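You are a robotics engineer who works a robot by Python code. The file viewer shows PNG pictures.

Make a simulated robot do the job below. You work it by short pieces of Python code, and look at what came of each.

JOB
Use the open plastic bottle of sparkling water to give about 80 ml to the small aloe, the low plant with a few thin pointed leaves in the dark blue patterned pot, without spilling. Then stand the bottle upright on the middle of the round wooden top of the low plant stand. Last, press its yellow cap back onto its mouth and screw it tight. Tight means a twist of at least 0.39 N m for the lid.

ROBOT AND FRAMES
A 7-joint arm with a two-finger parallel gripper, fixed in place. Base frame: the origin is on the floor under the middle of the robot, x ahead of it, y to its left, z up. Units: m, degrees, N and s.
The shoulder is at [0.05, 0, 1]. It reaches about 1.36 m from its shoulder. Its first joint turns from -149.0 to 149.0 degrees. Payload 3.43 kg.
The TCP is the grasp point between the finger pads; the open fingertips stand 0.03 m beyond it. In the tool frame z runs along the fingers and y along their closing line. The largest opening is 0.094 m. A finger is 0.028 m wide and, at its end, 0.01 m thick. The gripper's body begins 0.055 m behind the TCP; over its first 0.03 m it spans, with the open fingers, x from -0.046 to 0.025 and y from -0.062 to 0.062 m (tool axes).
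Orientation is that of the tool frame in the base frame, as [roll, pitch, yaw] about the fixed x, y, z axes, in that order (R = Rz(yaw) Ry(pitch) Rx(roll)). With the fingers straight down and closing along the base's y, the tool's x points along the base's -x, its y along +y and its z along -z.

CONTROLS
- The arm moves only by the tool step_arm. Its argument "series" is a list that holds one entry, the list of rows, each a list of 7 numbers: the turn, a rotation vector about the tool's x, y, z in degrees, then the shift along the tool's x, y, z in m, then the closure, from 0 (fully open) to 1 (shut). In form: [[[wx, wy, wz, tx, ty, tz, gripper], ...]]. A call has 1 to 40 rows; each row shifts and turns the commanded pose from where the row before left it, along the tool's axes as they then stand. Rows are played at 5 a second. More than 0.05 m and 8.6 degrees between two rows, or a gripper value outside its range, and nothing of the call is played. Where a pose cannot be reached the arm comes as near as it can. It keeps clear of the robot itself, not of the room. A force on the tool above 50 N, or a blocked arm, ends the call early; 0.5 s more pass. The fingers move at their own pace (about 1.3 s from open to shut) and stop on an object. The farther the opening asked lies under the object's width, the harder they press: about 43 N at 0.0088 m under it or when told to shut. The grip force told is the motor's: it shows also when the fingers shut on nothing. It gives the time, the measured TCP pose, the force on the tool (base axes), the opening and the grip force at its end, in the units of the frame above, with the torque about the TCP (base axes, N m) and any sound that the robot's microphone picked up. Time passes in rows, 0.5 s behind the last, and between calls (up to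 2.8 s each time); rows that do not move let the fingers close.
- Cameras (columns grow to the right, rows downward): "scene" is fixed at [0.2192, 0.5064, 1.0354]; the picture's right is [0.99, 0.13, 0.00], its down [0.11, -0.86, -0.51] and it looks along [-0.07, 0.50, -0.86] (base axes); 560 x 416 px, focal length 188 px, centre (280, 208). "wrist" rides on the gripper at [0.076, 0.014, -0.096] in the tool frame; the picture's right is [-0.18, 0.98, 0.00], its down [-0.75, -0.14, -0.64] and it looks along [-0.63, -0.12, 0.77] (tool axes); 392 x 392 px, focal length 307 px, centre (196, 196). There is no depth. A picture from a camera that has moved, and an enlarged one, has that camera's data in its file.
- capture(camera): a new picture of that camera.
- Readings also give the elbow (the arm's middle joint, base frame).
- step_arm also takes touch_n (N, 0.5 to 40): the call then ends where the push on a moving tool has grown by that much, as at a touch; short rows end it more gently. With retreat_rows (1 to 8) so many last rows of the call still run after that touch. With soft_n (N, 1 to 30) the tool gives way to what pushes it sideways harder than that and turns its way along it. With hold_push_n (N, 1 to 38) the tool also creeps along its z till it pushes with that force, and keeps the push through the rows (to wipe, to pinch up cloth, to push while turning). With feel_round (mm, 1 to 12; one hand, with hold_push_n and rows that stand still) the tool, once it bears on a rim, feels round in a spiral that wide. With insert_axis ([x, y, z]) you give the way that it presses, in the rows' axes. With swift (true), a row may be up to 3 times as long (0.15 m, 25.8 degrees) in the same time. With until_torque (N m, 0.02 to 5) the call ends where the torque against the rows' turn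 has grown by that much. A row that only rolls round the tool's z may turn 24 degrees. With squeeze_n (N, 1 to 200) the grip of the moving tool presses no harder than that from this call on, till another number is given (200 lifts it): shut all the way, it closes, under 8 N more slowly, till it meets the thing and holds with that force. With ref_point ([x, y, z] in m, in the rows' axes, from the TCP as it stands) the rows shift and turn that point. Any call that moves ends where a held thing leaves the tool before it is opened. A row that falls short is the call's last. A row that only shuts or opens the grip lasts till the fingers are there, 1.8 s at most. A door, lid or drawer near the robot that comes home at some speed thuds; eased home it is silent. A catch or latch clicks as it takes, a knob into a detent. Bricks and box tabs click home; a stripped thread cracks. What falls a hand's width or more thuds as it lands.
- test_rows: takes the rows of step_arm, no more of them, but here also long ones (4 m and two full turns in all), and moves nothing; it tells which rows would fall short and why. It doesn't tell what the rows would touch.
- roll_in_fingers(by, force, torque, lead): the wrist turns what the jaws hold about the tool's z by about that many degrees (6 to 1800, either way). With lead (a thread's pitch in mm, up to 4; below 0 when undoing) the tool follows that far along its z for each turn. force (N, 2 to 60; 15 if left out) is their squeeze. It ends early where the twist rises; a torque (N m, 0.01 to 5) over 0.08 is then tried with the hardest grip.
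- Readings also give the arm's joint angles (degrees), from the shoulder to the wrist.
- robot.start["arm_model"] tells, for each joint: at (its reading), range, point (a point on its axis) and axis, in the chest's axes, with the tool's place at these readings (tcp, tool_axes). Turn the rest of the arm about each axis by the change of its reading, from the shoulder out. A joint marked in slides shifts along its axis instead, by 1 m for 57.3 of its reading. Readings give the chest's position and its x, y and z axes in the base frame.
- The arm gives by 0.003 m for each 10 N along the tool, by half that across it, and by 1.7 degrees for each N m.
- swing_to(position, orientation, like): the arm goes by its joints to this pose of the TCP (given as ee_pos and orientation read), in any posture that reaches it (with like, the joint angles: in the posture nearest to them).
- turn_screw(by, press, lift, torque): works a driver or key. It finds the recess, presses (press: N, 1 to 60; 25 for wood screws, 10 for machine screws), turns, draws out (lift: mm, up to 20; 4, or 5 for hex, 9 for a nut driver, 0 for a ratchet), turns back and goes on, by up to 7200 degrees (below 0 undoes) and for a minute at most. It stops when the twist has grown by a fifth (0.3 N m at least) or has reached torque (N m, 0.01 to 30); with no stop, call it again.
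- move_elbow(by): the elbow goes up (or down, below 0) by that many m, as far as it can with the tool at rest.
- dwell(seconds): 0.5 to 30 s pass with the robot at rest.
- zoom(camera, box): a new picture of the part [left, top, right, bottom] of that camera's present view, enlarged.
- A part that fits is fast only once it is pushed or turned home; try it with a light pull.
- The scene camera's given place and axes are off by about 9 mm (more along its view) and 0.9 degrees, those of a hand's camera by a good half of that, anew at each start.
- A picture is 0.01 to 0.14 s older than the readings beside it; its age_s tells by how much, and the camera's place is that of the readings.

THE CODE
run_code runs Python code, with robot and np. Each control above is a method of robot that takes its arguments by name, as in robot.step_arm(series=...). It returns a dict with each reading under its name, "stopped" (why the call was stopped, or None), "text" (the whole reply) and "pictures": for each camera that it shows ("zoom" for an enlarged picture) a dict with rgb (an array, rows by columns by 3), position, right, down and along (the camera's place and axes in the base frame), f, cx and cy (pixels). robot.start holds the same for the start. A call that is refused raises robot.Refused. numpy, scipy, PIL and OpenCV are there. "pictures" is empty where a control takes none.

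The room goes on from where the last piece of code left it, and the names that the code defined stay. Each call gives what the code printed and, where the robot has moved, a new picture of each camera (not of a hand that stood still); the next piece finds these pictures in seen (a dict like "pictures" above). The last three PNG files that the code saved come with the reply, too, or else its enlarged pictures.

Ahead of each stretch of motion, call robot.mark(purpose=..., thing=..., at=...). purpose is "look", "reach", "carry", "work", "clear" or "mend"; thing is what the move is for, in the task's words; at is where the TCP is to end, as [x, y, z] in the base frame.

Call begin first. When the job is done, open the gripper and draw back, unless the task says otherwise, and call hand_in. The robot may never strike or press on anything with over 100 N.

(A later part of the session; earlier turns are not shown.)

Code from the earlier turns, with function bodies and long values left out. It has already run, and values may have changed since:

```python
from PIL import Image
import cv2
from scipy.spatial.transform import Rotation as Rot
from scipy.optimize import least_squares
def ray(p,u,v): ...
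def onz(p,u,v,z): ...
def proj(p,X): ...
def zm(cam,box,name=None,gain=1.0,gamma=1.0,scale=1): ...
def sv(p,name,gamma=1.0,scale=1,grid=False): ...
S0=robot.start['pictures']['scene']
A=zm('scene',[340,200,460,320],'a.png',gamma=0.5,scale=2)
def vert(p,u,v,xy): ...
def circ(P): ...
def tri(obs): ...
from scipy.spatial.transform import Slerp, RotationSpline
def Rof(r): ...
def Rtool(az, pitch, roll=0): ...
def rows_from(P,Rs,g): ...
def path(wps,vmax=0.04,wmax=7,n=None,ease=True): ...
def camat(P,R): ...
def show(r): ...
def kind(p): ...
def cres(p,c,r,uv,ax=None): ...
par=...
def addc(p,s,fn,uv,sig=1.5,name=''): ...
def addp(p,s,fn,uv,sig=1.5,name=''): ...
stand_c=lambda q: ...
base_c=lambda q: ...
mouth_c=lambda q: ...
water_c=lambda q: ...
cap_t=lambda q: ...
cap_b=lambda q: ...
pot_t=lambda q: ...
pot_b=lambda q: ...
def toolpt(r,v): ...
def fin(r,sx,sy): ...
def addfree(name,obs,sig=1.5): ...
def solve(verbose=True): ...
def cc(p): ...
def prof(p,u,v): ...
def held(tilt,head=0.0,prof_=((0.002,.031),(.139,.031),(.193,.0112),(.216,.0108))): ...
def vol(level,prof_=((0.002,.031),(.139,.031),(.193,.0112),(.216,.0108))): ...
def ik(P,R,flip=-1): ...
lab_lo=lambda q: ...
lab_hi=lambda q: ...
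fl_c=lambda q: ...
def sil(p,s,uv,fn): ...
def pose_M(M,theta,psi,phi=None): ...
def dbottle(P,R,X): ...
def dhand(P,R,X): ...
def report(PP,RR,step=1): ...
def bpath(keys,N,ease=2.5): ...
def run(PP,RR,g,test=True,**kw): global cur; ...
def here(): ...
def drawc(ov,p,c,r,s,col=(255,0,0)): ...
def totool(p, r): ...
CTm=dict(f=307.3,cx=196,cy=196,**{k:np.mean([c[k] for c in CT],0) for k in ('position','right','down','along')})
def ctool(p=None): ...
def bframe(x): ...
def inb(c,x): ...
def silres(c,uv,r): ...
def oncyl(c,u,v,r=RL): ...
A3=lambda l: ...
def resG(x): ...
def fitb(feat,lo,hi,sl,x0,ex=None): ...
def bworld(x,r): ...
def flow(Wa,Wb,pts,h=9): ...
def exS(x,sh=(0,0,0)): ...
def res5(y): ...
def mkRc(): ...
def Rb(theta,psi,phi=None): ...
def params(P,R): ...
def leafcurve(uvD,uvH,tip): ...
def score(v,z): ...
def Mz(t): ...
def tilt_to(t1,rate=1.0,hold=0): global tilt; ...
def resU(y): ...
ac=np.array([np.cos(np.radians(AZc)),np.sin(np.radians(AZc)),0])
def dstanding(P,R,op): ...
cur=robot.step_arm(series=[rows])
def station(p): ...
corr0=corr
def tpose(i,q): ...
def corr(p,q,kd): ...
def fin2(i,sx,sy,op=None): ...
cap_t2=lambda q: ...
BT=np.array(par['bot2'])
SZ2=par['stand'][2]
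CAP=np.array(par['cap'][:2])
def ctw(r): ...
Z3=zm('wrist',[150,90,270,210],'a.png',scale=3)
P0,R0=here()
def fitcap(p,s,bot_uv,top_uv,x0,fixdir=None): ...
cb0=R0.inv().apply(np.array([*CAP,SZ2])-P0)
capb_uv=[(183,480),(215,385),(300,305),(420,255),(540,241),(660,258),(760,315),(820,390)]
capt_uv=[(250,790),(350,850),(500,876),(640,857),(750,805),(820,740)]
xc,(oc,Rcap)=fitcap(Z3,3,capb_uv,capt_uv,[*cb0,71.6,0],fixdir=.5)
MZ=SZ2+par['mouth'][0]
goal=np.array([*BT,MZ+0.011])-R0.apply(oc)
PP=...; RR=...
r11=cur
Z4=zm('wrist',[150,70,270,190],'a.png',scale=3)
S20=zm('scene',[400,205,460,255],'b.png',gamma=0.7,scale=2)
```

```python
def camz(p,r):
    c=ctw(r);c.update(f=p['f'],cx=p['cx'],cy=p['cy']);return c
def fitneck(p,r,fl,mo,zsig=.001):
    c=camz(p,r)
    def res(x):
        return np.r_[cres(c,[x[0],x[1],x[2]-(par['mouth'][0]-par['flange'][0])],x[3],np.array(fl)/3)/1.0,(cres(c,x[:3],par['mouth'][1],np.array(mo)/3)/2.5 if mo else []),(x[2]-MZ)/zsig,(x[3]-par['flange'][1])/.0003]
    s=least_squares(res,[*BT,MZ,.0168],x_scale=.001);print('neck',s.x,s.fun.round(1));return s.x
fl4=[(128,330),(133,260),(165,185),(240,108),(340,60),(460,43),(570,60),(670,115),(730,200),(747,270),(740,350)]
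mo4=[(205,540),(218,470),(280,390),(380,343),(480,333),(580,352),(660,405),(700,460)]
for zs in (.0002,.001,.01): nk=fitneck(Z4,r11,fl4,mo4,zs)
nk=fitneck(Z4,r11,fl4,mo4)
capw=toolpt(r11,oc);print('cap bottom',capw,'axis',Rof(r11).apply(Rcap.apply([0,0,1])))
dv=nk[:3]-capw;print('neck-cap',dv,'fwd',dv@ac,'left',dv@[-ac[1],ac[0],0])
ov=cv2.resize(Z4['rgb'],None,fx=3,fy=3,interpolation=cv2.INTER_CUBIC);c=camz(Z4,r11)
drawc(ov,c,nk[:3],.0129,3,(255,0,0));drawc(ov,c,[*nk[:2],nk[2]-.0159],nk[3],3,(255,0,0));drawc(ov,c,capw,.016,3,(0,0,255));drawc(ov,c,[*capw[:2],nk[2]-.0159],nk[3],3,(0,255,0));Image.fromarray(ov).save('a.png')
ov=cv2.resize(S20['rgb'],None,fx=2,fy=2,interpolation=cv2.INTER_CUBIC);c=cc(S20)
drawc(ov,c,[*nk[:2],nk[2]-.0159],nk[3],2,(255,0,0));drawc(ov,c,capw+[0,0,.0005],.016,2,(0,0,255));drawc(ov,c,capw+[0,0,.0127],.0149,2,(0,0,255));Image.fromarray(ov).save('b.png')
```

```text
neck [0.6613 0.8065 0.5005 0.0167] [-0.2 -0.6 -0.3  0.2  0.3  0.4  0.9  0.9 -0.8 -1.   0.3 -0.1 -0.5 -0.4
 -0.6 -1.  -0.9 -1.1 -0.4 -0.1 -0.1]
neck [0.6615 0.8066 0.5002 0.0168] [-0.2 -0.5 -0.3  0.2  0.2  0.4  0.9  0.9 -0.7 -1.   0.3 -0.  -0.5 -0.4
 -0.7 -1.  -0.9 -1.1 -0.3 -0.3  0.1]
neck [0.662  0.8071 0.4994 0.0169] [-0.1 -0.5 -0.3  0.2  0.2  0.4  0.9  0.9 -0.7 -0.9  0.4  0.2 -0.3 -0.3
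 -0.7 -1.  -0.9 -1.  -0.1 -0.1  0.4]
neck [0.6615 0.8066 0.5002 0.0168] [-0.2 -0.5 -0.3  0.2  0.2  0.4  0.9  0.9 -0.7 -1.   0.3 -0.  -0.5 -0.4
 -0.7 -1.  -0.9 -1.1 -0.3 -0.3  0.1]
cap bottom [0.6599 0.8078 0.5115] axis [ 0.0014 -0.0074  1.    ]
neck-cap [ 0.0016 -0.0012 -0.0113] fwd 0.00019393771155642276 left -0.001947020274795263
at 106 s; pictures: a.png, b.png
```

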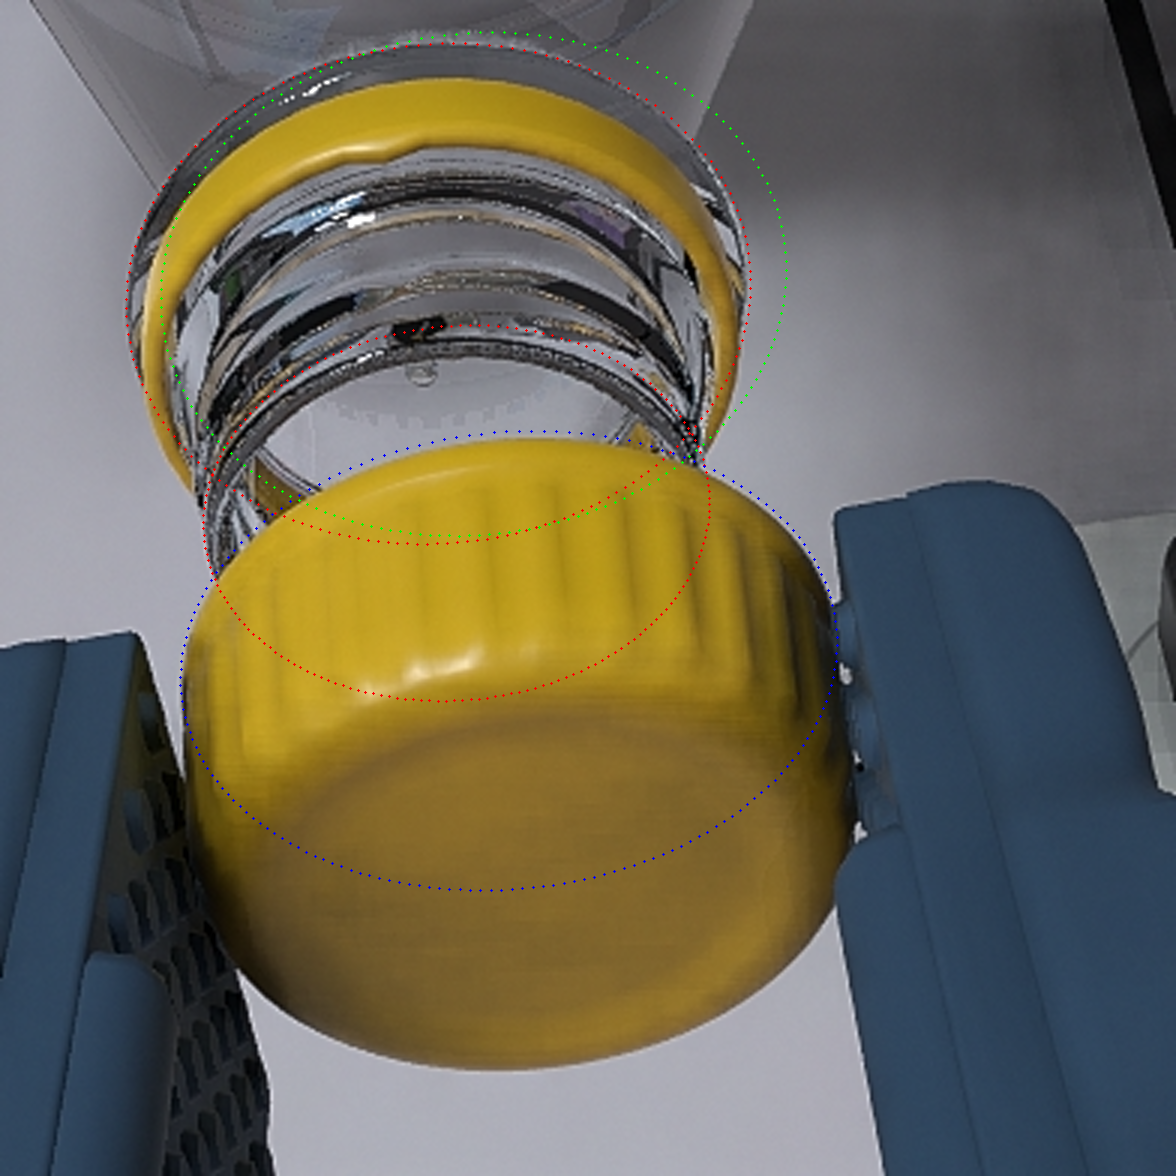

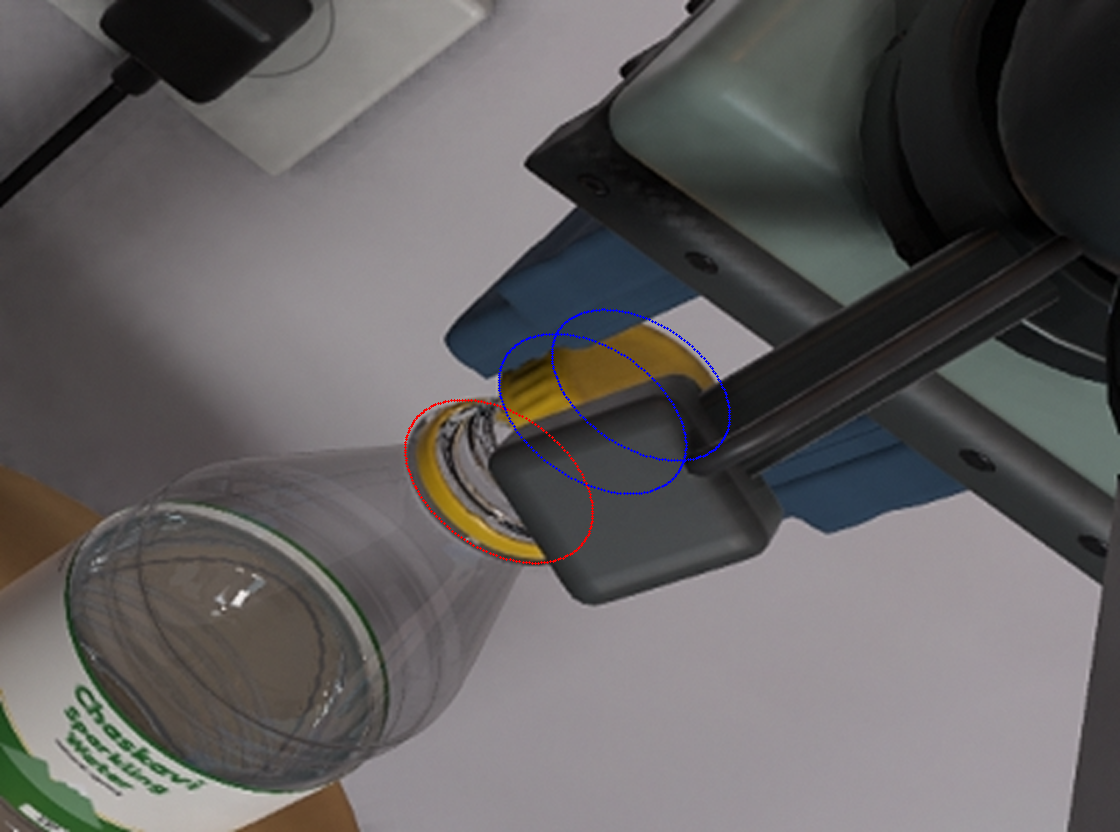

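```python
P0,R0=here();dxy=np.array([dv[0],dv[1],0])
PP=np.array([P0,P0+dxy*.7+[0,0,-.003],P0+dxy+[0,0,-.006]]+[P0+dxy+[0,0,-z] for z in np.arange(.008,.0275,.002)]);RR=Rot.concatenate([R0]*len(PP))
robot.mark(purpose='carry',thing='yellow cap',at=(P0+dxy+[0,0,-.022]).tolist())
run(PP,RR,1,touch_n=4);print(cur['text']);r12=cur
print('cap bottom',toolpt(cur,oc),'mouth',nk[:3])
Z5=zm('wrist',[150,70,270,190],'a.png',scale=3)
S21=zm('scene',[400,205,460,255],'b.png',gamma=0.7,scale=2)
```

```text
{'stopped': "stopped in row 10: the force on the tool changed by as much as was asked; the commanded pose now lies on the row's line, as far along as the tool got", 'time_s': 108.7, 'ee_pos': [0.6585, 0.8022, 0.5274], 'orientation': [-179.9, 18.3, -133.2], 'force': [0.6, 0.4, 0.9], 'ft_torque': [0.0, -0.02, -0.02], 'opening': 0.0306, 'grip_force': 25.6, 'joint angles': [-53.2, 73.4, 13.9, 13.9, -2.6, -55.3, 7.6]}
err [ 0.001  -0.0003  0.0072] [ 0.0729 -0.0685 -0.    ]
time_s: 108.7
ee_pos: [0.6585, 0.8022, 0.5274]
orientation: [-179.9, 18.3, -133.2]
force: [0.6, 0.4, 0.9]
ft_torque: [0.0, -0.02, -0.02]
opening: 0.0306
grip_force: 25.6
joint angles: [-53.2, 73.4, 13.9, 13.9, -2.6, -55.3, 7.6]
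elbow: [0.5588, 0.6801, 0.7454]
joints allow a turn about the tool's z of: [160.0, -180.0]
chest position: [0.0003, -0.0, 1.0014]
chest axes: [[1.0, 0.0, 0.0], [0.0, 1.0, 0.0], [0.0, 0.0, 1.0]]
stopped in row 10: the force on the tool changed by as much as was asked; the commanded pose now lies on the row's line, as far along as the tool got
cap bottom [0.6626 0.8064 0.4927] mouth [0.6615 0.8066 0.5002]
at 109 s; pictures: scene, wrist, a.png, b.png
```

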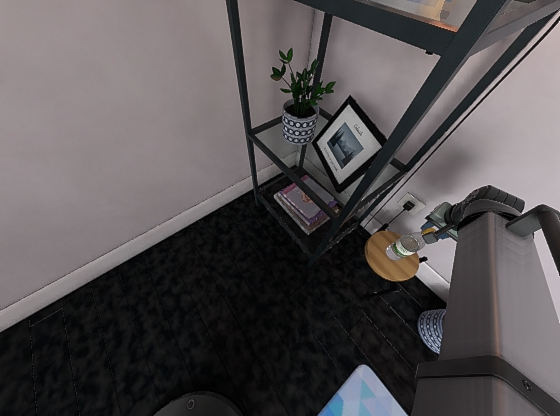

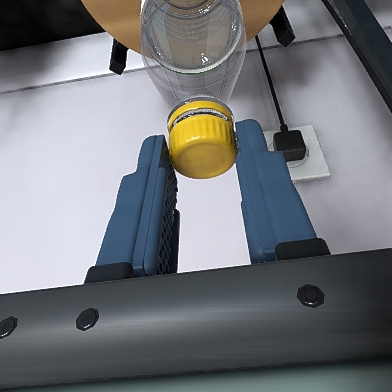

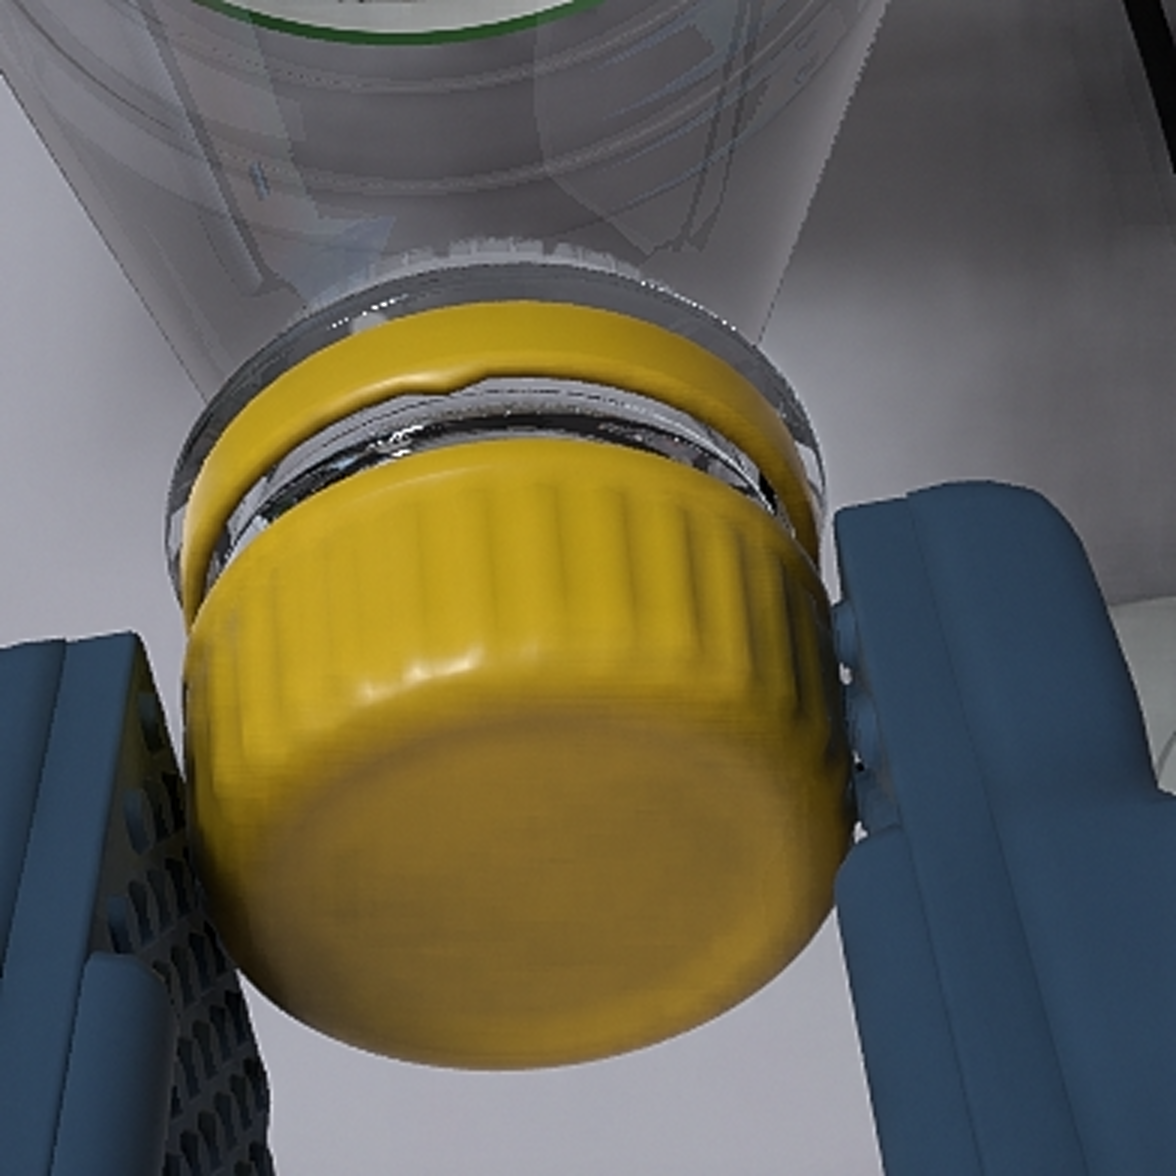

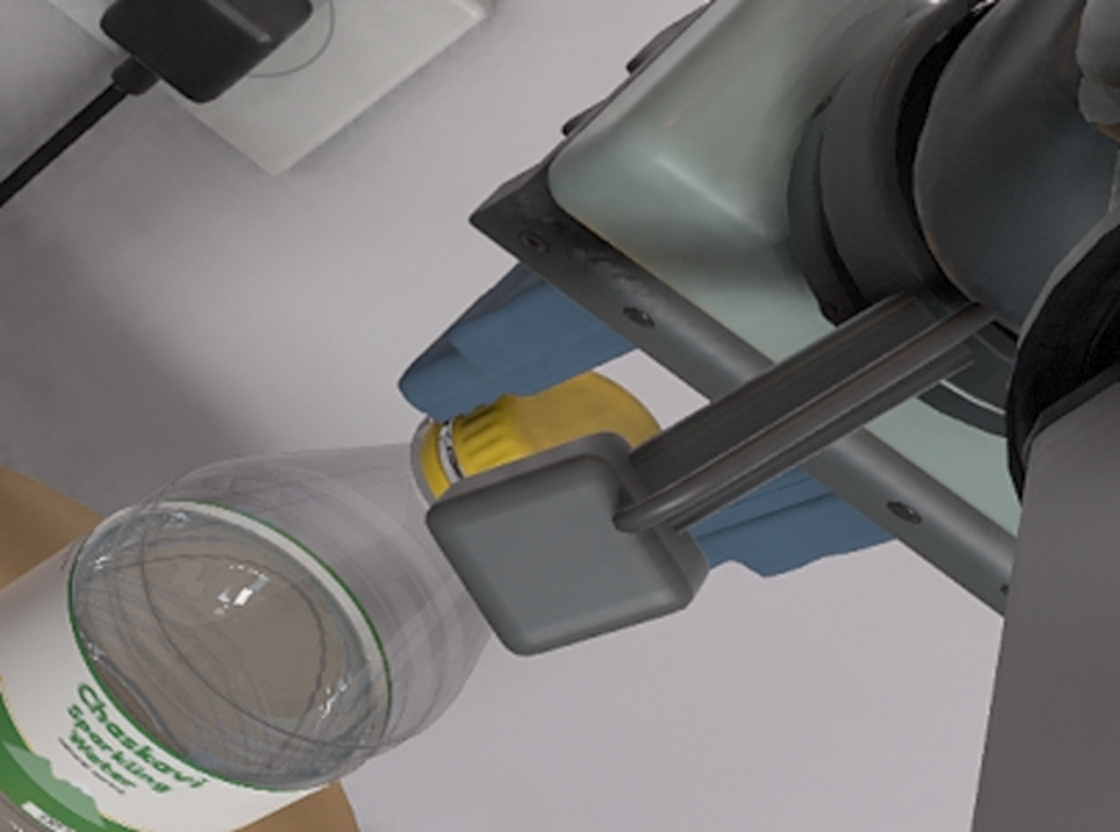

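```python
P0,R0=here();Cw=toolpt(cur,oc)
steps=[0,3,6]+[8]*17+[6,3];angs=np.r_[0,np.cumsum(steps)]
RZ=[Rot.from_euler('z',-a_,degrees=True) for a_ in angs]
PP=np.array([Cw+r_.apply(P0-Cw) for r_ in RZ]);RR=Rot.concatenate([r_*R0 for r_ in RZ])
print(angs[-1],[ik(P,R).round(0).tolist() for P,R in zip(PP[::5],RR[::5])],ik(PP[-1],RR[-1]))
camc=np.array([P+R.apply([.11,.02,-.1]) for P,R in zip(PP,RR)]);wr_=np.array([P+R.apply([0,0,-.2]) for P,R in zip(PP,RR)])
print('wall gap',((1.755-camc[:,0]-camc[:,1])/1.414).min(),((1.755-wr_[:,0]-wr_[:,1])/1.414).min(),'shelf gap',((camc[:,0]-camc[:,1]+0.42)/1.414).min(),((wr_[:,0]-wr_[:,1]+0.42)/1.414).min())
print('shelf posts',onz(cc(S0),309,266,0),onz(cc(S0),356,226,0),'baseboard',[onz(cc(A),u/2,v/2,0) for u,v in [(285,170),(665,522)]])
print(robot.test_rows(series=[rows_from(PP,RR,1)])['text'])
```

```text
154 [[-53.0, 73.0, 14.0, -3.0, -55.0, 8.0], [-55.0, 73.0, 14.0, -12.0, -59.0, 38.0], [-57.0, 74.0, 15.0, -19.0, -70.0, 81.0], [-56.0, 75.0, 17.0, -17.0, -83.0, 118.0], [-55.0, 75.0, 17.0, -8.0, -92.0, 154.0]] [-54.0033  75.2291  17.6019  -5.7176 -92.6312 161.8315]
wall gap 0.06750938442668766 0.14136483655111506 shelf gap 0.05236660676730129 0.12675688406114524
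shelf posts [0.3645 0.7874 0.    ] [0.6376 1.0674 0.    ] baseboard [array([0.6651, 1.0814, 0.    ]), array([0.9298, 0.8154, 0.    ])]
every row is in reach
at 109 s; pictures: scene, wrist
```

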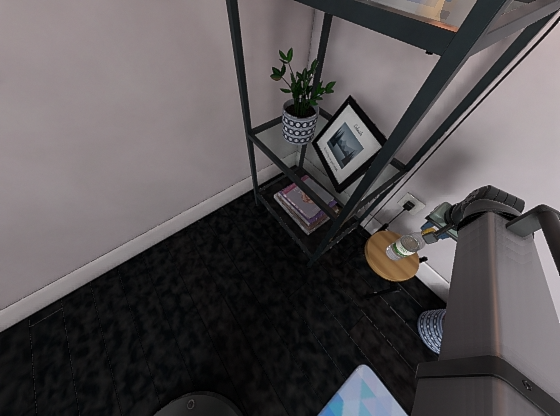

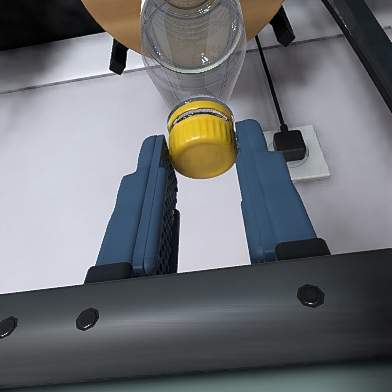

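```python
robot.mark(purpose='work',thing='yellow cap',at=PP[-1].tolist())
dn=R0.inv().apply([0,0,-1])
run(PP,RR,1,test=False,hold_push_n=8,insert_axis=[float(v) for v in dn],until_torque=0.3);print(cur['text']);r13=cur
print('cap bottom',toolpt(cur,oc))
Z6=zm('wrist',[150,70,270,190],'a.png',scale=3)
S22=zm('scene',[375,200,465,280],'b.png',gamma=0.7,scale=2)
```

```text
{'stopped': None, 'time_s': 113.5, 'ee_pos': [0.6637, 0.8107, 0.5265], 'orientation': [-179.3, 18.6, 73.5], 'force': [-2.3, -0.6, 6.2], 'ft_torque': [0.05, 0.33, 0.0], 'opening': 0.0306, 'grip_force': 25.4, 'joint angles': [-54.0, 75.3, 17.6, 17.6, -5.5, -93.0, 161.2]}
err [-0.0007 -0.0012 -0.0009] [-0.1221  0.6317  0.5101]
time_s: 113.5
ee_pos: [0.6637, 0.8107, 0.5265]
orientation: [-179.3, 18.6, 73.5]
force: [-2.3, -0.6, 6.2]
ft_torque: [0.05, 0.33, 0.0]
opening: 0.0306
grip_force: 25.4
joint angles: [-54.0, 75.3, 17.6, 17.6, -5.5, -93.0, 161.2]
elbow: [0.6271, 0.7923, 0.7416]
joints allow a turn about the tool's z of: [10.0, -330.0]
chest position: [0.0001, -0.0002, 1.0014]
chest axes: [[1.0, 0.0, 0.0002], [0.0, 1.0, 0.0002], [-0.0002, -0.0002, 1.0]]
cap bottom [0.6615 0.8051 0.4919]
at 113 s; pictures: scene, wrist, a.png, b.png
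```

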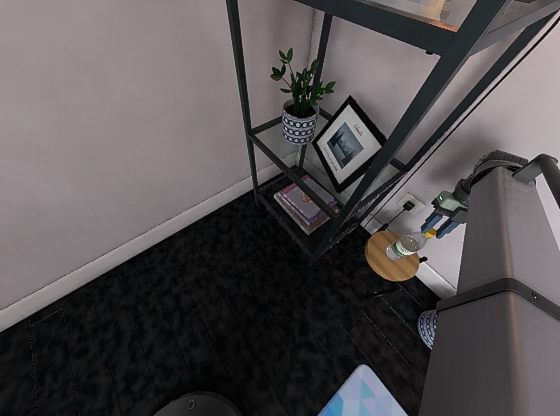

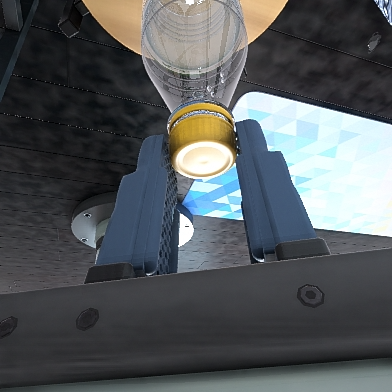

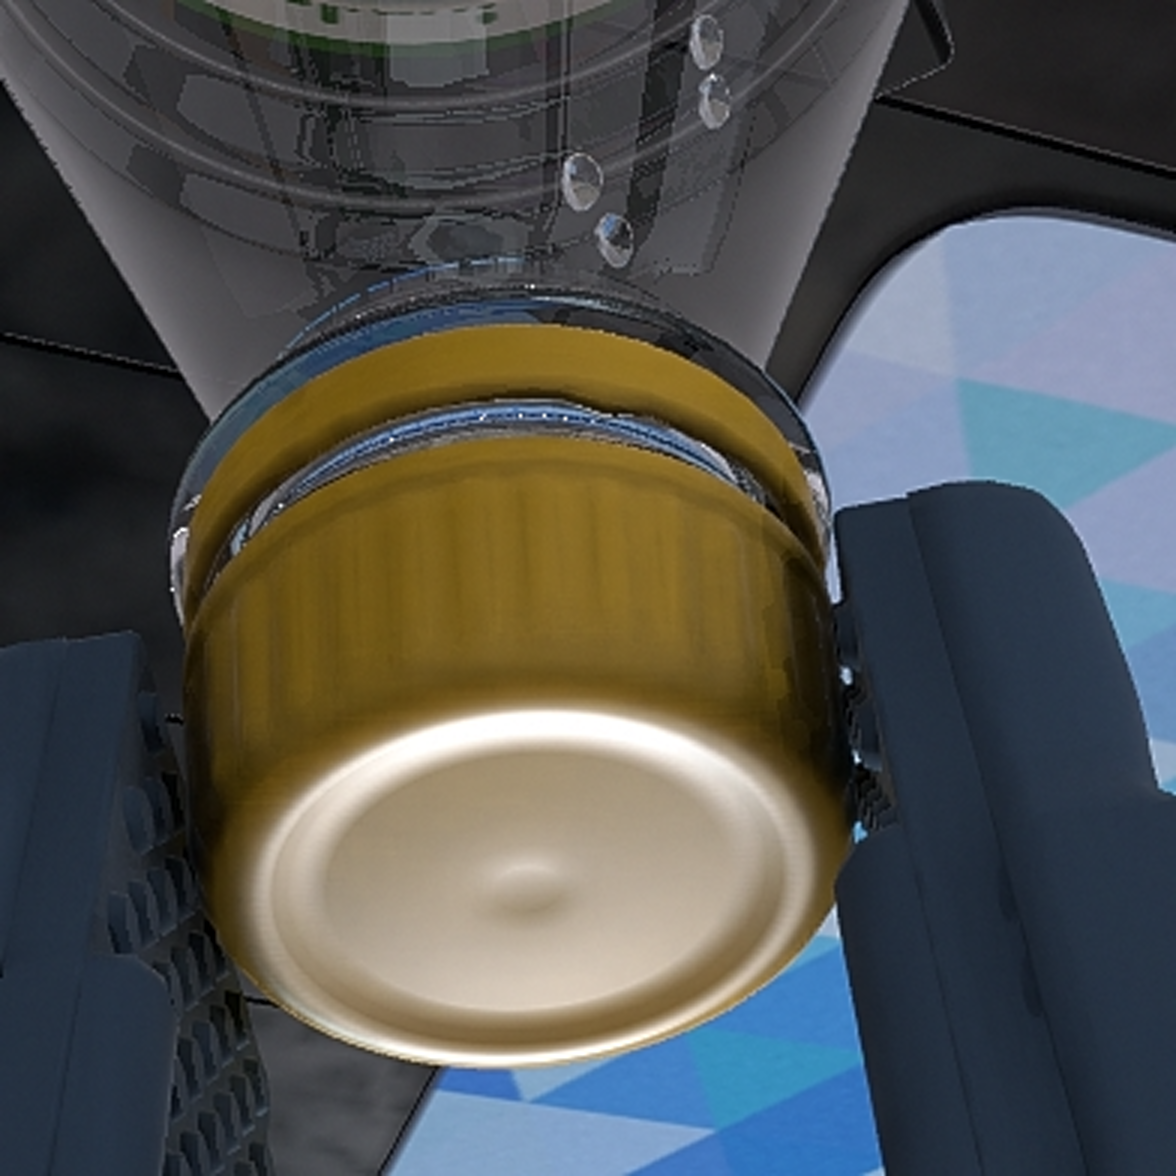

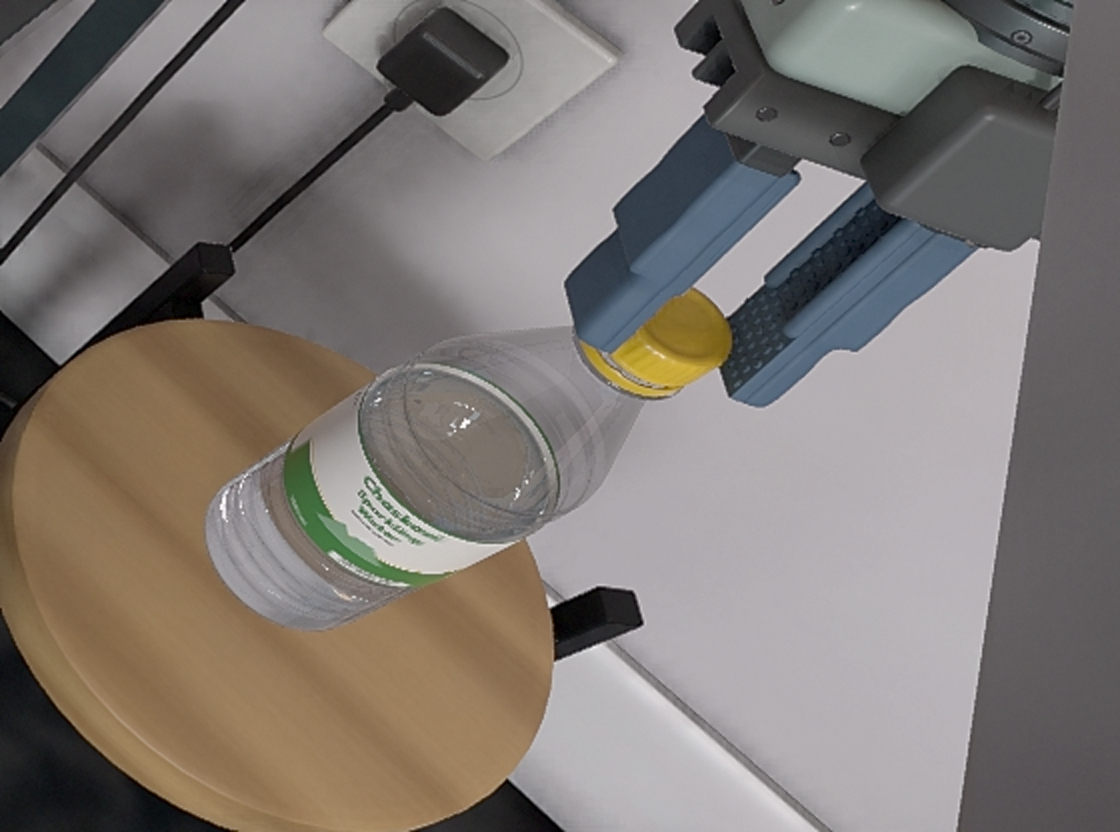

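```python
AX=np.array([0.6613,0.8060]);ZC=0.4919
robot.mark(purpose='work',thing='yellow cap',at=[*AX,ZC+0.0315])
cur=robot.step_arm(series=[[[0,0,0,0,0,0,0.47]]]);show(cur)
assert cur['opening']>0.045
P0,R0=here();z_=R0.apply([0,0,1]);az0=np.degrees(np.arctan2(z_[1],z_[0]));pi0=np.degrees(np.arcsin(-z_[2]));print(az0,pi0)
T1=np.array([*AX,ZC+0.0315]);tip0=P0+0.03*z_;tip1=T1+[0,0,-.03]
R1=Rtool(az0+20,90)
fr=[0,.14,.42,.71,1];sl=Slerp([0,1],Rot.concatenate([R0,R1]))(fr)
PP=[tip0+(tip1-tip0)*f_-0.03*sl[i].apply([0,0,1]) for i,f_ in enumerate(fr)];RRl=[sl[i] for i in range(len(fr))]
azn=az0+20
for st in [14]+[22]*11+[14,6]:
    azn+=st;PP.append(T1);RRl.append(Rtool(azn,90))
PP=np.array(PP);RR=Rot.concatenate(RRl);print(azn,ik(PP[-1],RR[-1]),np.degrees((RR[:-1].inv()*RR[1:]).magnitude()).round(1))
run(PP,RR,0.47);r14=cur
Z7=zm('wrist',[130,60,290,220],'a.png',scale=3)
S23=zm('scene',[375,200,465,280],'b.png',gamma=0.7,scale=2)
```

```text
{'stopped': None, 'time_s': 114.6, 'ee_pos': [0.6639, 0.8105, 0.5265], 'orientation': [-179.2, 18.6, 73.4], 'force': [-0.7, 0.0, 0.1], 'ft_torque': [0.04, 0.01, -0.01], 'opening': 0.0496, 'grip_force': 0.1, 'joint angles': [-53.9, 75.3, 17.6, 17.6, -5.4, -93.1, 161.1]}
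-109.10671932750387 71.38341175374597
186.89328067249613 [ -52.822    74.6337   15.7317    0.      -74.6337 -134.0713] [ 3.6  7.2  7.4  7.4 14.  22.  22.  22.  22.  22.  22.  22.  22.  22.
 22.  22.  14.   6. ]
{'stopped': None, 'time_s': 118.6, 'ee_pos': [0.6625, 0.8065, 0.519], 'orientation': [179.8, -0.8, 6.8], 'force': [-0.2, -0.2, 0.0], 'ft_torque': [-0.01, -0.03, 0.03], 'opening': 0.0496, 'grip_force': 0.2, 'joint angles': [-52.9, 74.5, 15.7, 15.7, -0.7, -74.1, -133.6]}
err [ 0.0012  0.0005 -0.0044] [-0.1032 -0.8181 -0.0947]
at 119 s; pictures: scene, wrist, a.png, b.png
```

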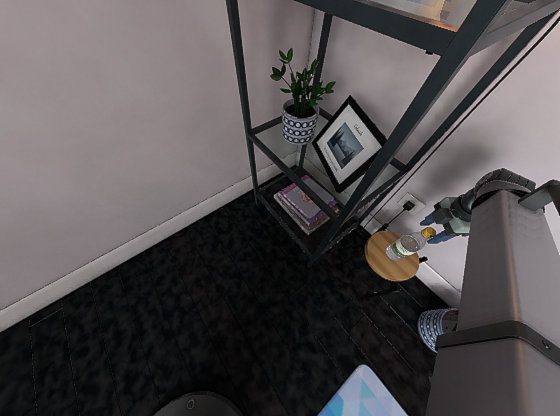

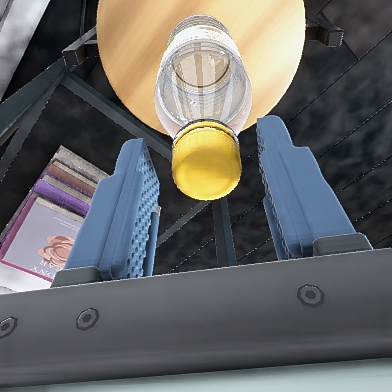

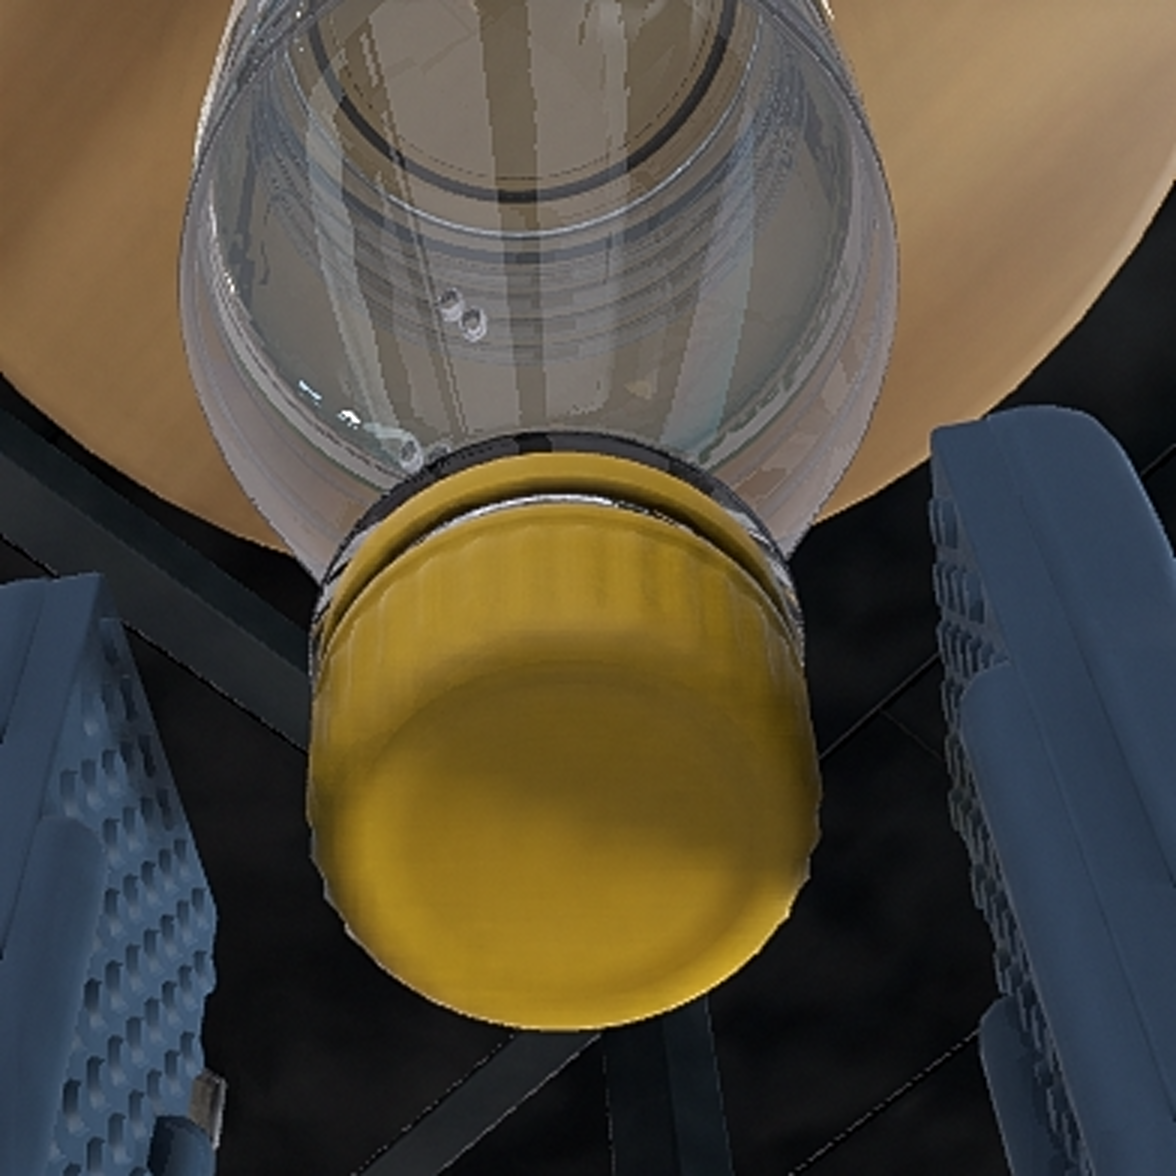

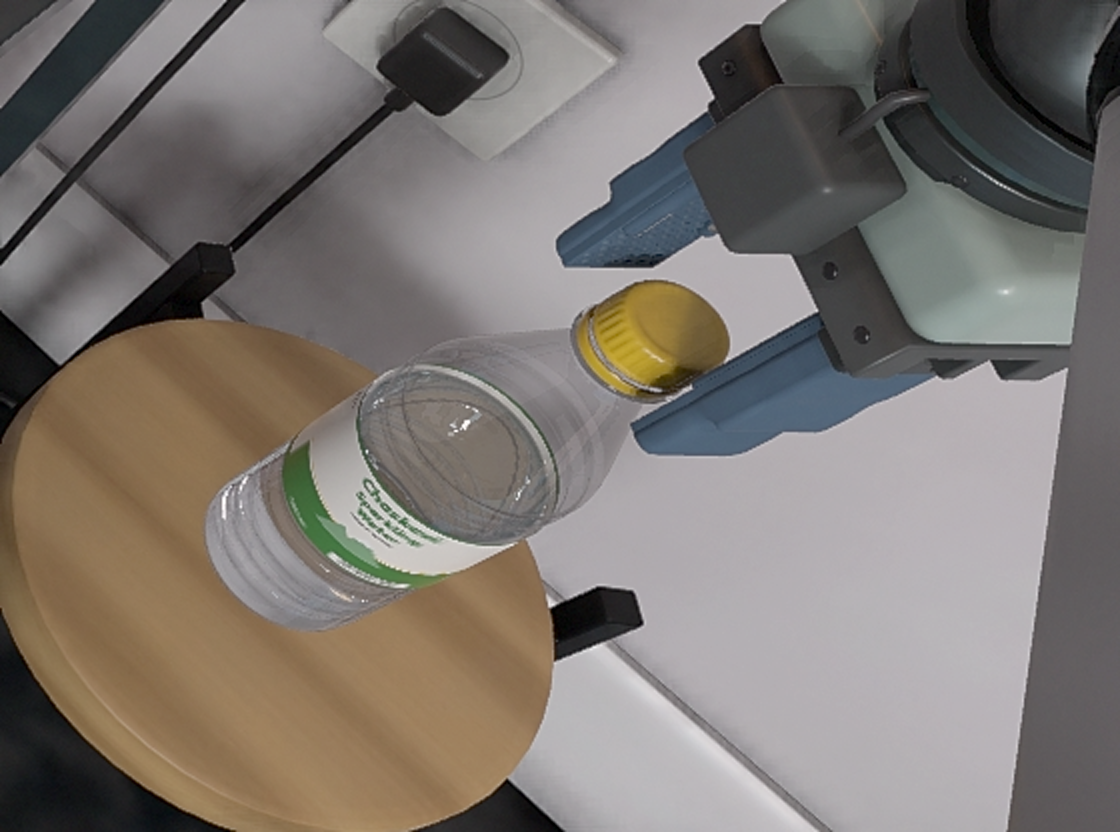

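```python
c=camz(Z7,r14)
def resC(x):
    return np.r_[cres(c,[x[0],x[1],x[2]+.0005],par['cap'][3],np.array([(320,660),(360,585),(450,522),(560,502),(670,522),(755,580),(800,660)])/3),
      cres(c,[x[0],x[1],x[2]+.0127],par['cap2'][0],np.array([(375,965),(460,1012),(570,1030),(680,1006),(765,945)])/3),
      cres(c,[x[0],x[1],x[3]],.0168,np.array([(312,615),(350,535),(440,455),(550,430),(670,452),(760,515),(800,600)])/3),
      silres(dict(c,position=c['position']-[x[0],x[1],0]),np.array([(308,790),(820,780)])/3,.0160)*Z7['f']/c['f'],(x[3]-(MZ-.0159))/.001]
s=least_squares(resC,[*AX,ZC,MZ-.0159],x_scale=.001);print(s.x,s.fun.round(1))
cbw=s.x[:3];print('cap bottom in tool',Rof(r14).inv().apply(cbw-np.array(r14['ee_pos'])),'gap to flange',s.x[2]-s.x[3])
c2=cc(S23)
print('scene', circ(np.array([onz(c2,u/2,v/2,ZC+.0127) for u,v in [(625,290),(660,280),(700,293),(725,322),(728,352),(710,372)]])))
print('tool z',Rof(r14).apply([0,0,1]))
```

```text
[0.6614 0.8057 0.4908 0.4828] [ 0.5  1.8  1.6  0.5  0.6  0.5  0.2  1.4  0.1  0.4  0.9  0.9 -0.6 -1.2
  0.7  0.2  0.2  1.1  0.1 -3.4 -3.8 -1.8]
cap bottom in tool [-0.0016  0.0006  0.0282] gap to flange 0.007984881422979206
scene (array([0.6624, 0.8067, 0.0153]), np.float64(0.00039490355117293097))
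tool z [ 0.0143 -0.0018 -0.9999]
at 119 s; pictures: none, as the robot has not moved
```

```python
P0,R0=here();T1=np.array([cbw[0],cbw[1],cbw[2]+0.0315]);R1=Rtool(186.8,90)
robot.mark(purpose='work',thing='yellow cap',at=T1.tolist())
run(np.array([P0,T1,T1]),Rot.concatenate([R0,R1,R1]),[0.47,1],squeeze_n=200);print(cur['text']);r15=cur
Z8=zm('wrist',[130,60,290,220],'a.png',scale=3)
S24=zm('scene',[375,200,465,280],'b.png',gamma=0.7,scale=2)
```

```text
{'stopped': None, 'time_s': 119.9, 'ee_pos': [0.6597, 0.8061, 0.5243], 'orientation': [-179.8, 0.1, 6.8], 'force': [0.2, 0.1, 0.0], 'ft_torque': [-0.01, 0.03, -0.01], 'opening': 0.0302, 'grip_force': 43.1, 'joint angles': [-52.8, 74.7, 15.7, 15.7, 0.1, -74.7, -133.9]}
err [-0.0017  0.0004  0.002 ] [ 0.1868  0.123  -0.0002]
time_s: 119.9
ee_pos: [0.6597, 0.8061, 0.5243]
orientation: [-179.8, 0.1, 6.8]
force: [0.2, 0.1, 0.0]
ft_torque: [-0.01, 0.03, -0.01]
opening: 0.0302
grip_force: 43.1
joint angles: [-52.8, 74.7, 15.7, 15.7, 0.1, -74.7, -133.9]
elbow: [0.6047, 0.7278, 0.7486]
joints allow a turn about the tool's z of: [300.0, -30.0]
chest position: [0.0003, -0.0, 1.0014]
chest axes: [[1.0, 0.0, 0.0], [0.0, 1.0, 0.0], [0.0, 0.0, 1.0]]
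at 120 s; pictures: scene, wrist, a.png, b.png
```

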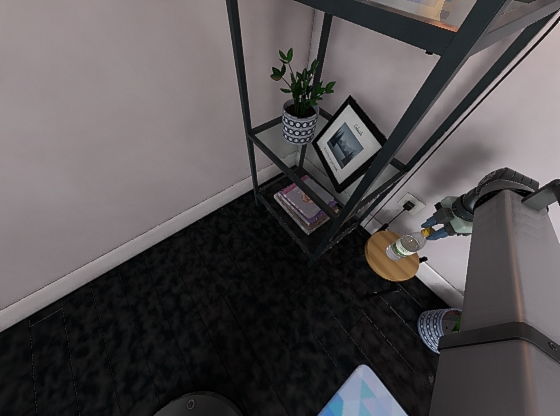

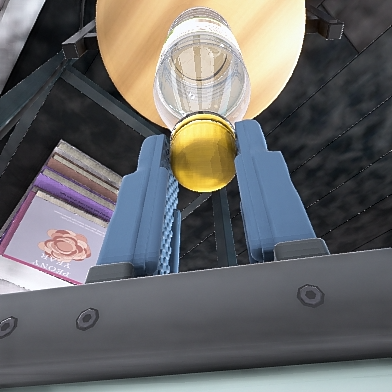

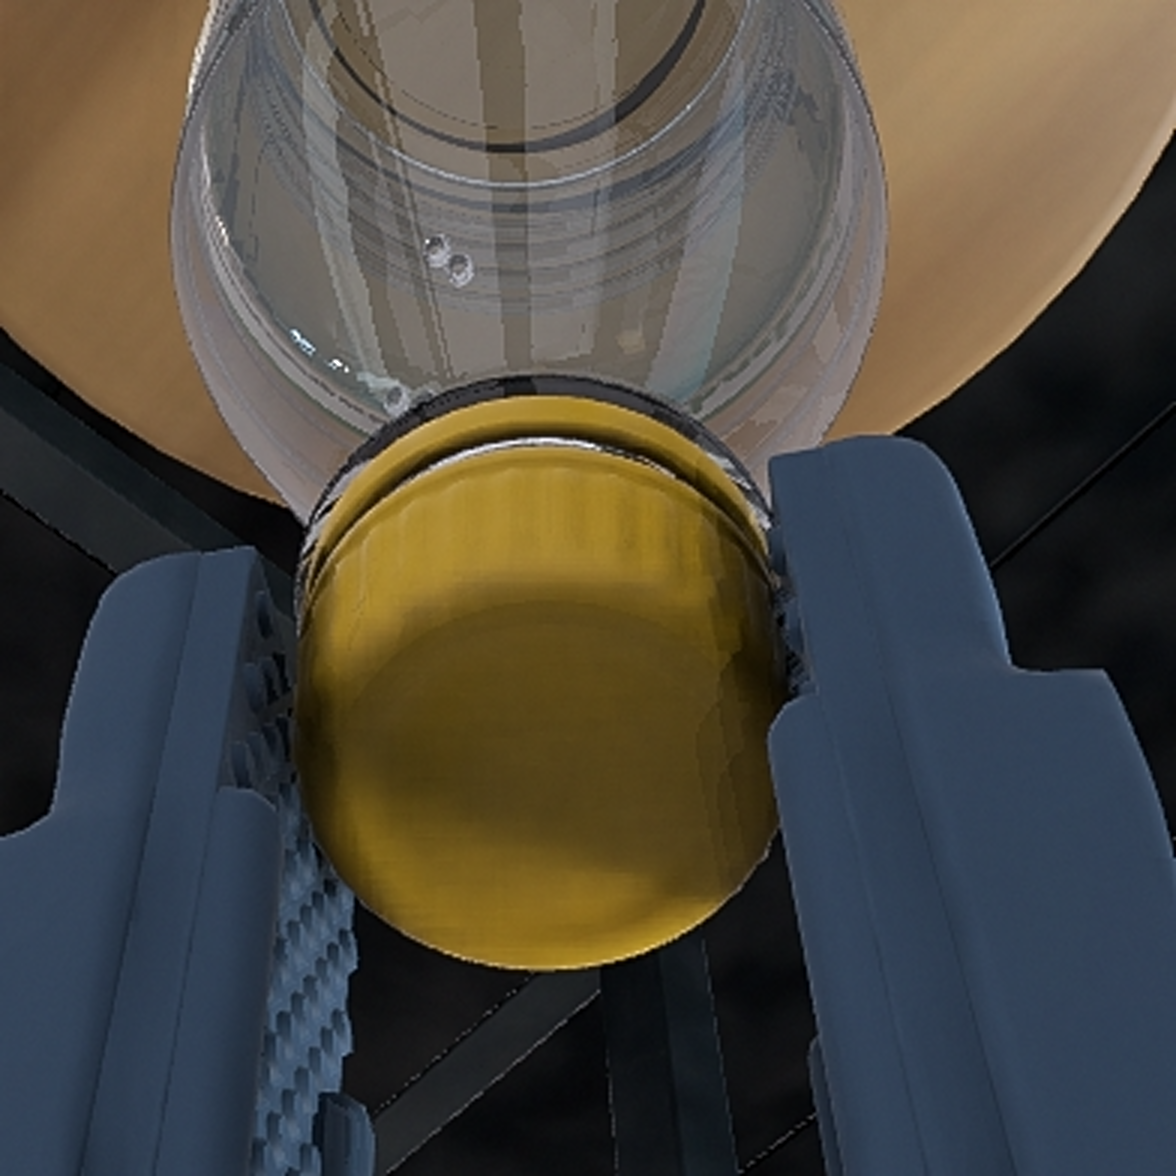

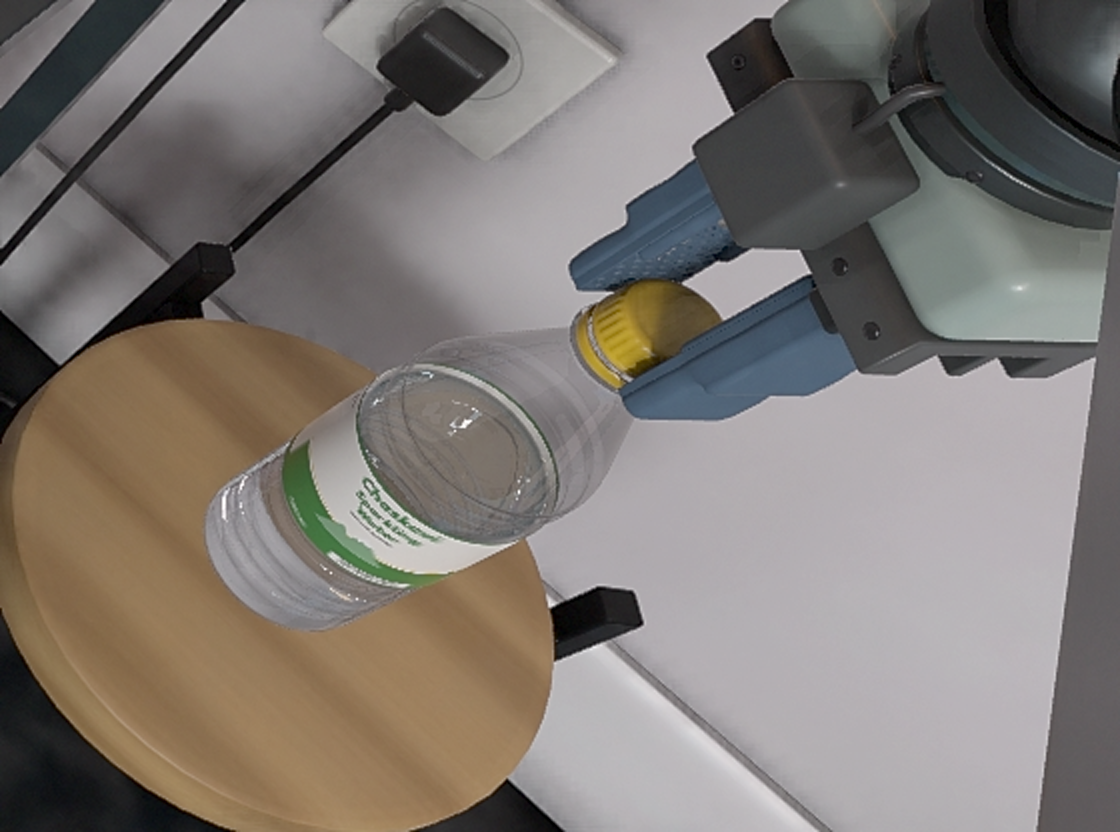

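```python
c=camz(Z8,r15)
def resC2(x):
    return np.r_[cres(c,[x[0],x[1],x[2]+.0005],par['cap'][3],np.array([(305,615),(350,525),(440,463),(540,446),(650,467),(735,527)])/3),
      cres(c,[x[0],x[1],x[2]+.0127],par['cap2'][0],np.array([(355,905),(440,952),(545,970),(660,945),(740,888)])/3),
      cres(c,[x[0],x[1],x[2]-.0075],.0168,np.array([(300,555),(340,475),(430,398),(535,375),(650,398),(735,455)])/3)]
s=least_squares(resC2,[*AX,ZC],x_scale=.001);ct=Rof(r15).inv().apply(s.x-np.array(r15['ee_pos']));print(s.x,s.fun.round(1),'cap in tool',ct)
assert np.hypot(*ct[:2])<0.0015
steps=[0,0,4,8]+[8]*35
rows=[[0,0,st,0,0,0,1] for st in steps];print(sum(steps),robot.test_rows(series=[rows])['text'])
cur=robot.step_arm(series=[rows],hold_push_n=25,until_torque=0.2);print(cur['text']);r16=cur
Z9=zm('wrist',[130,60,290,220],'a.png',scale=3)
S25=zm('scene',[375,200,465,280],'b.png',gamma=0.7,scale=2)
```

```text
[0.6606 0.8063 0.4931] [-1.   0.7  1.  -0.  -0.4 -0.8  1.8 -0.  -0.2 -0.2 -0.2 -1.2 -1.4  0.8
  0.6 -0.1  0.5] cap in tool [ 0.001  -0.      0.0311]
292 every row is in reach
time_s: 123.9
ee_pos: [0.6607, 0.8053, 0.5226]
orientation: [-179.5, 0.0, -99.8]
force: [-0.3, 0.6, 3.4]
ft_torque: [-0.03, 0.01, 0.02]
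opening: 0.0302
grip_force: 42.9
joint angles: [-53.0, 74.6, 15.7, 15.7, -0.4, -74.4, -27.0]
elbow: [0.5998, 0.73, 0.7492]
joints allow a turn about the tool's z of: [200.0, -140.0]
chest position: [0.0002, -0.0001, 1.0014]
chest axes: [[1.0, 0.0, 0.0001], [0.0, 1.0, 0.0001], [-0.0001, -0.0001, 1.0]]
stopped in row 17: the torque grew by the amount asked; the commanded pose is now the measured one
at 124 s; pictures: scene, wrist, a.png, b.png
```

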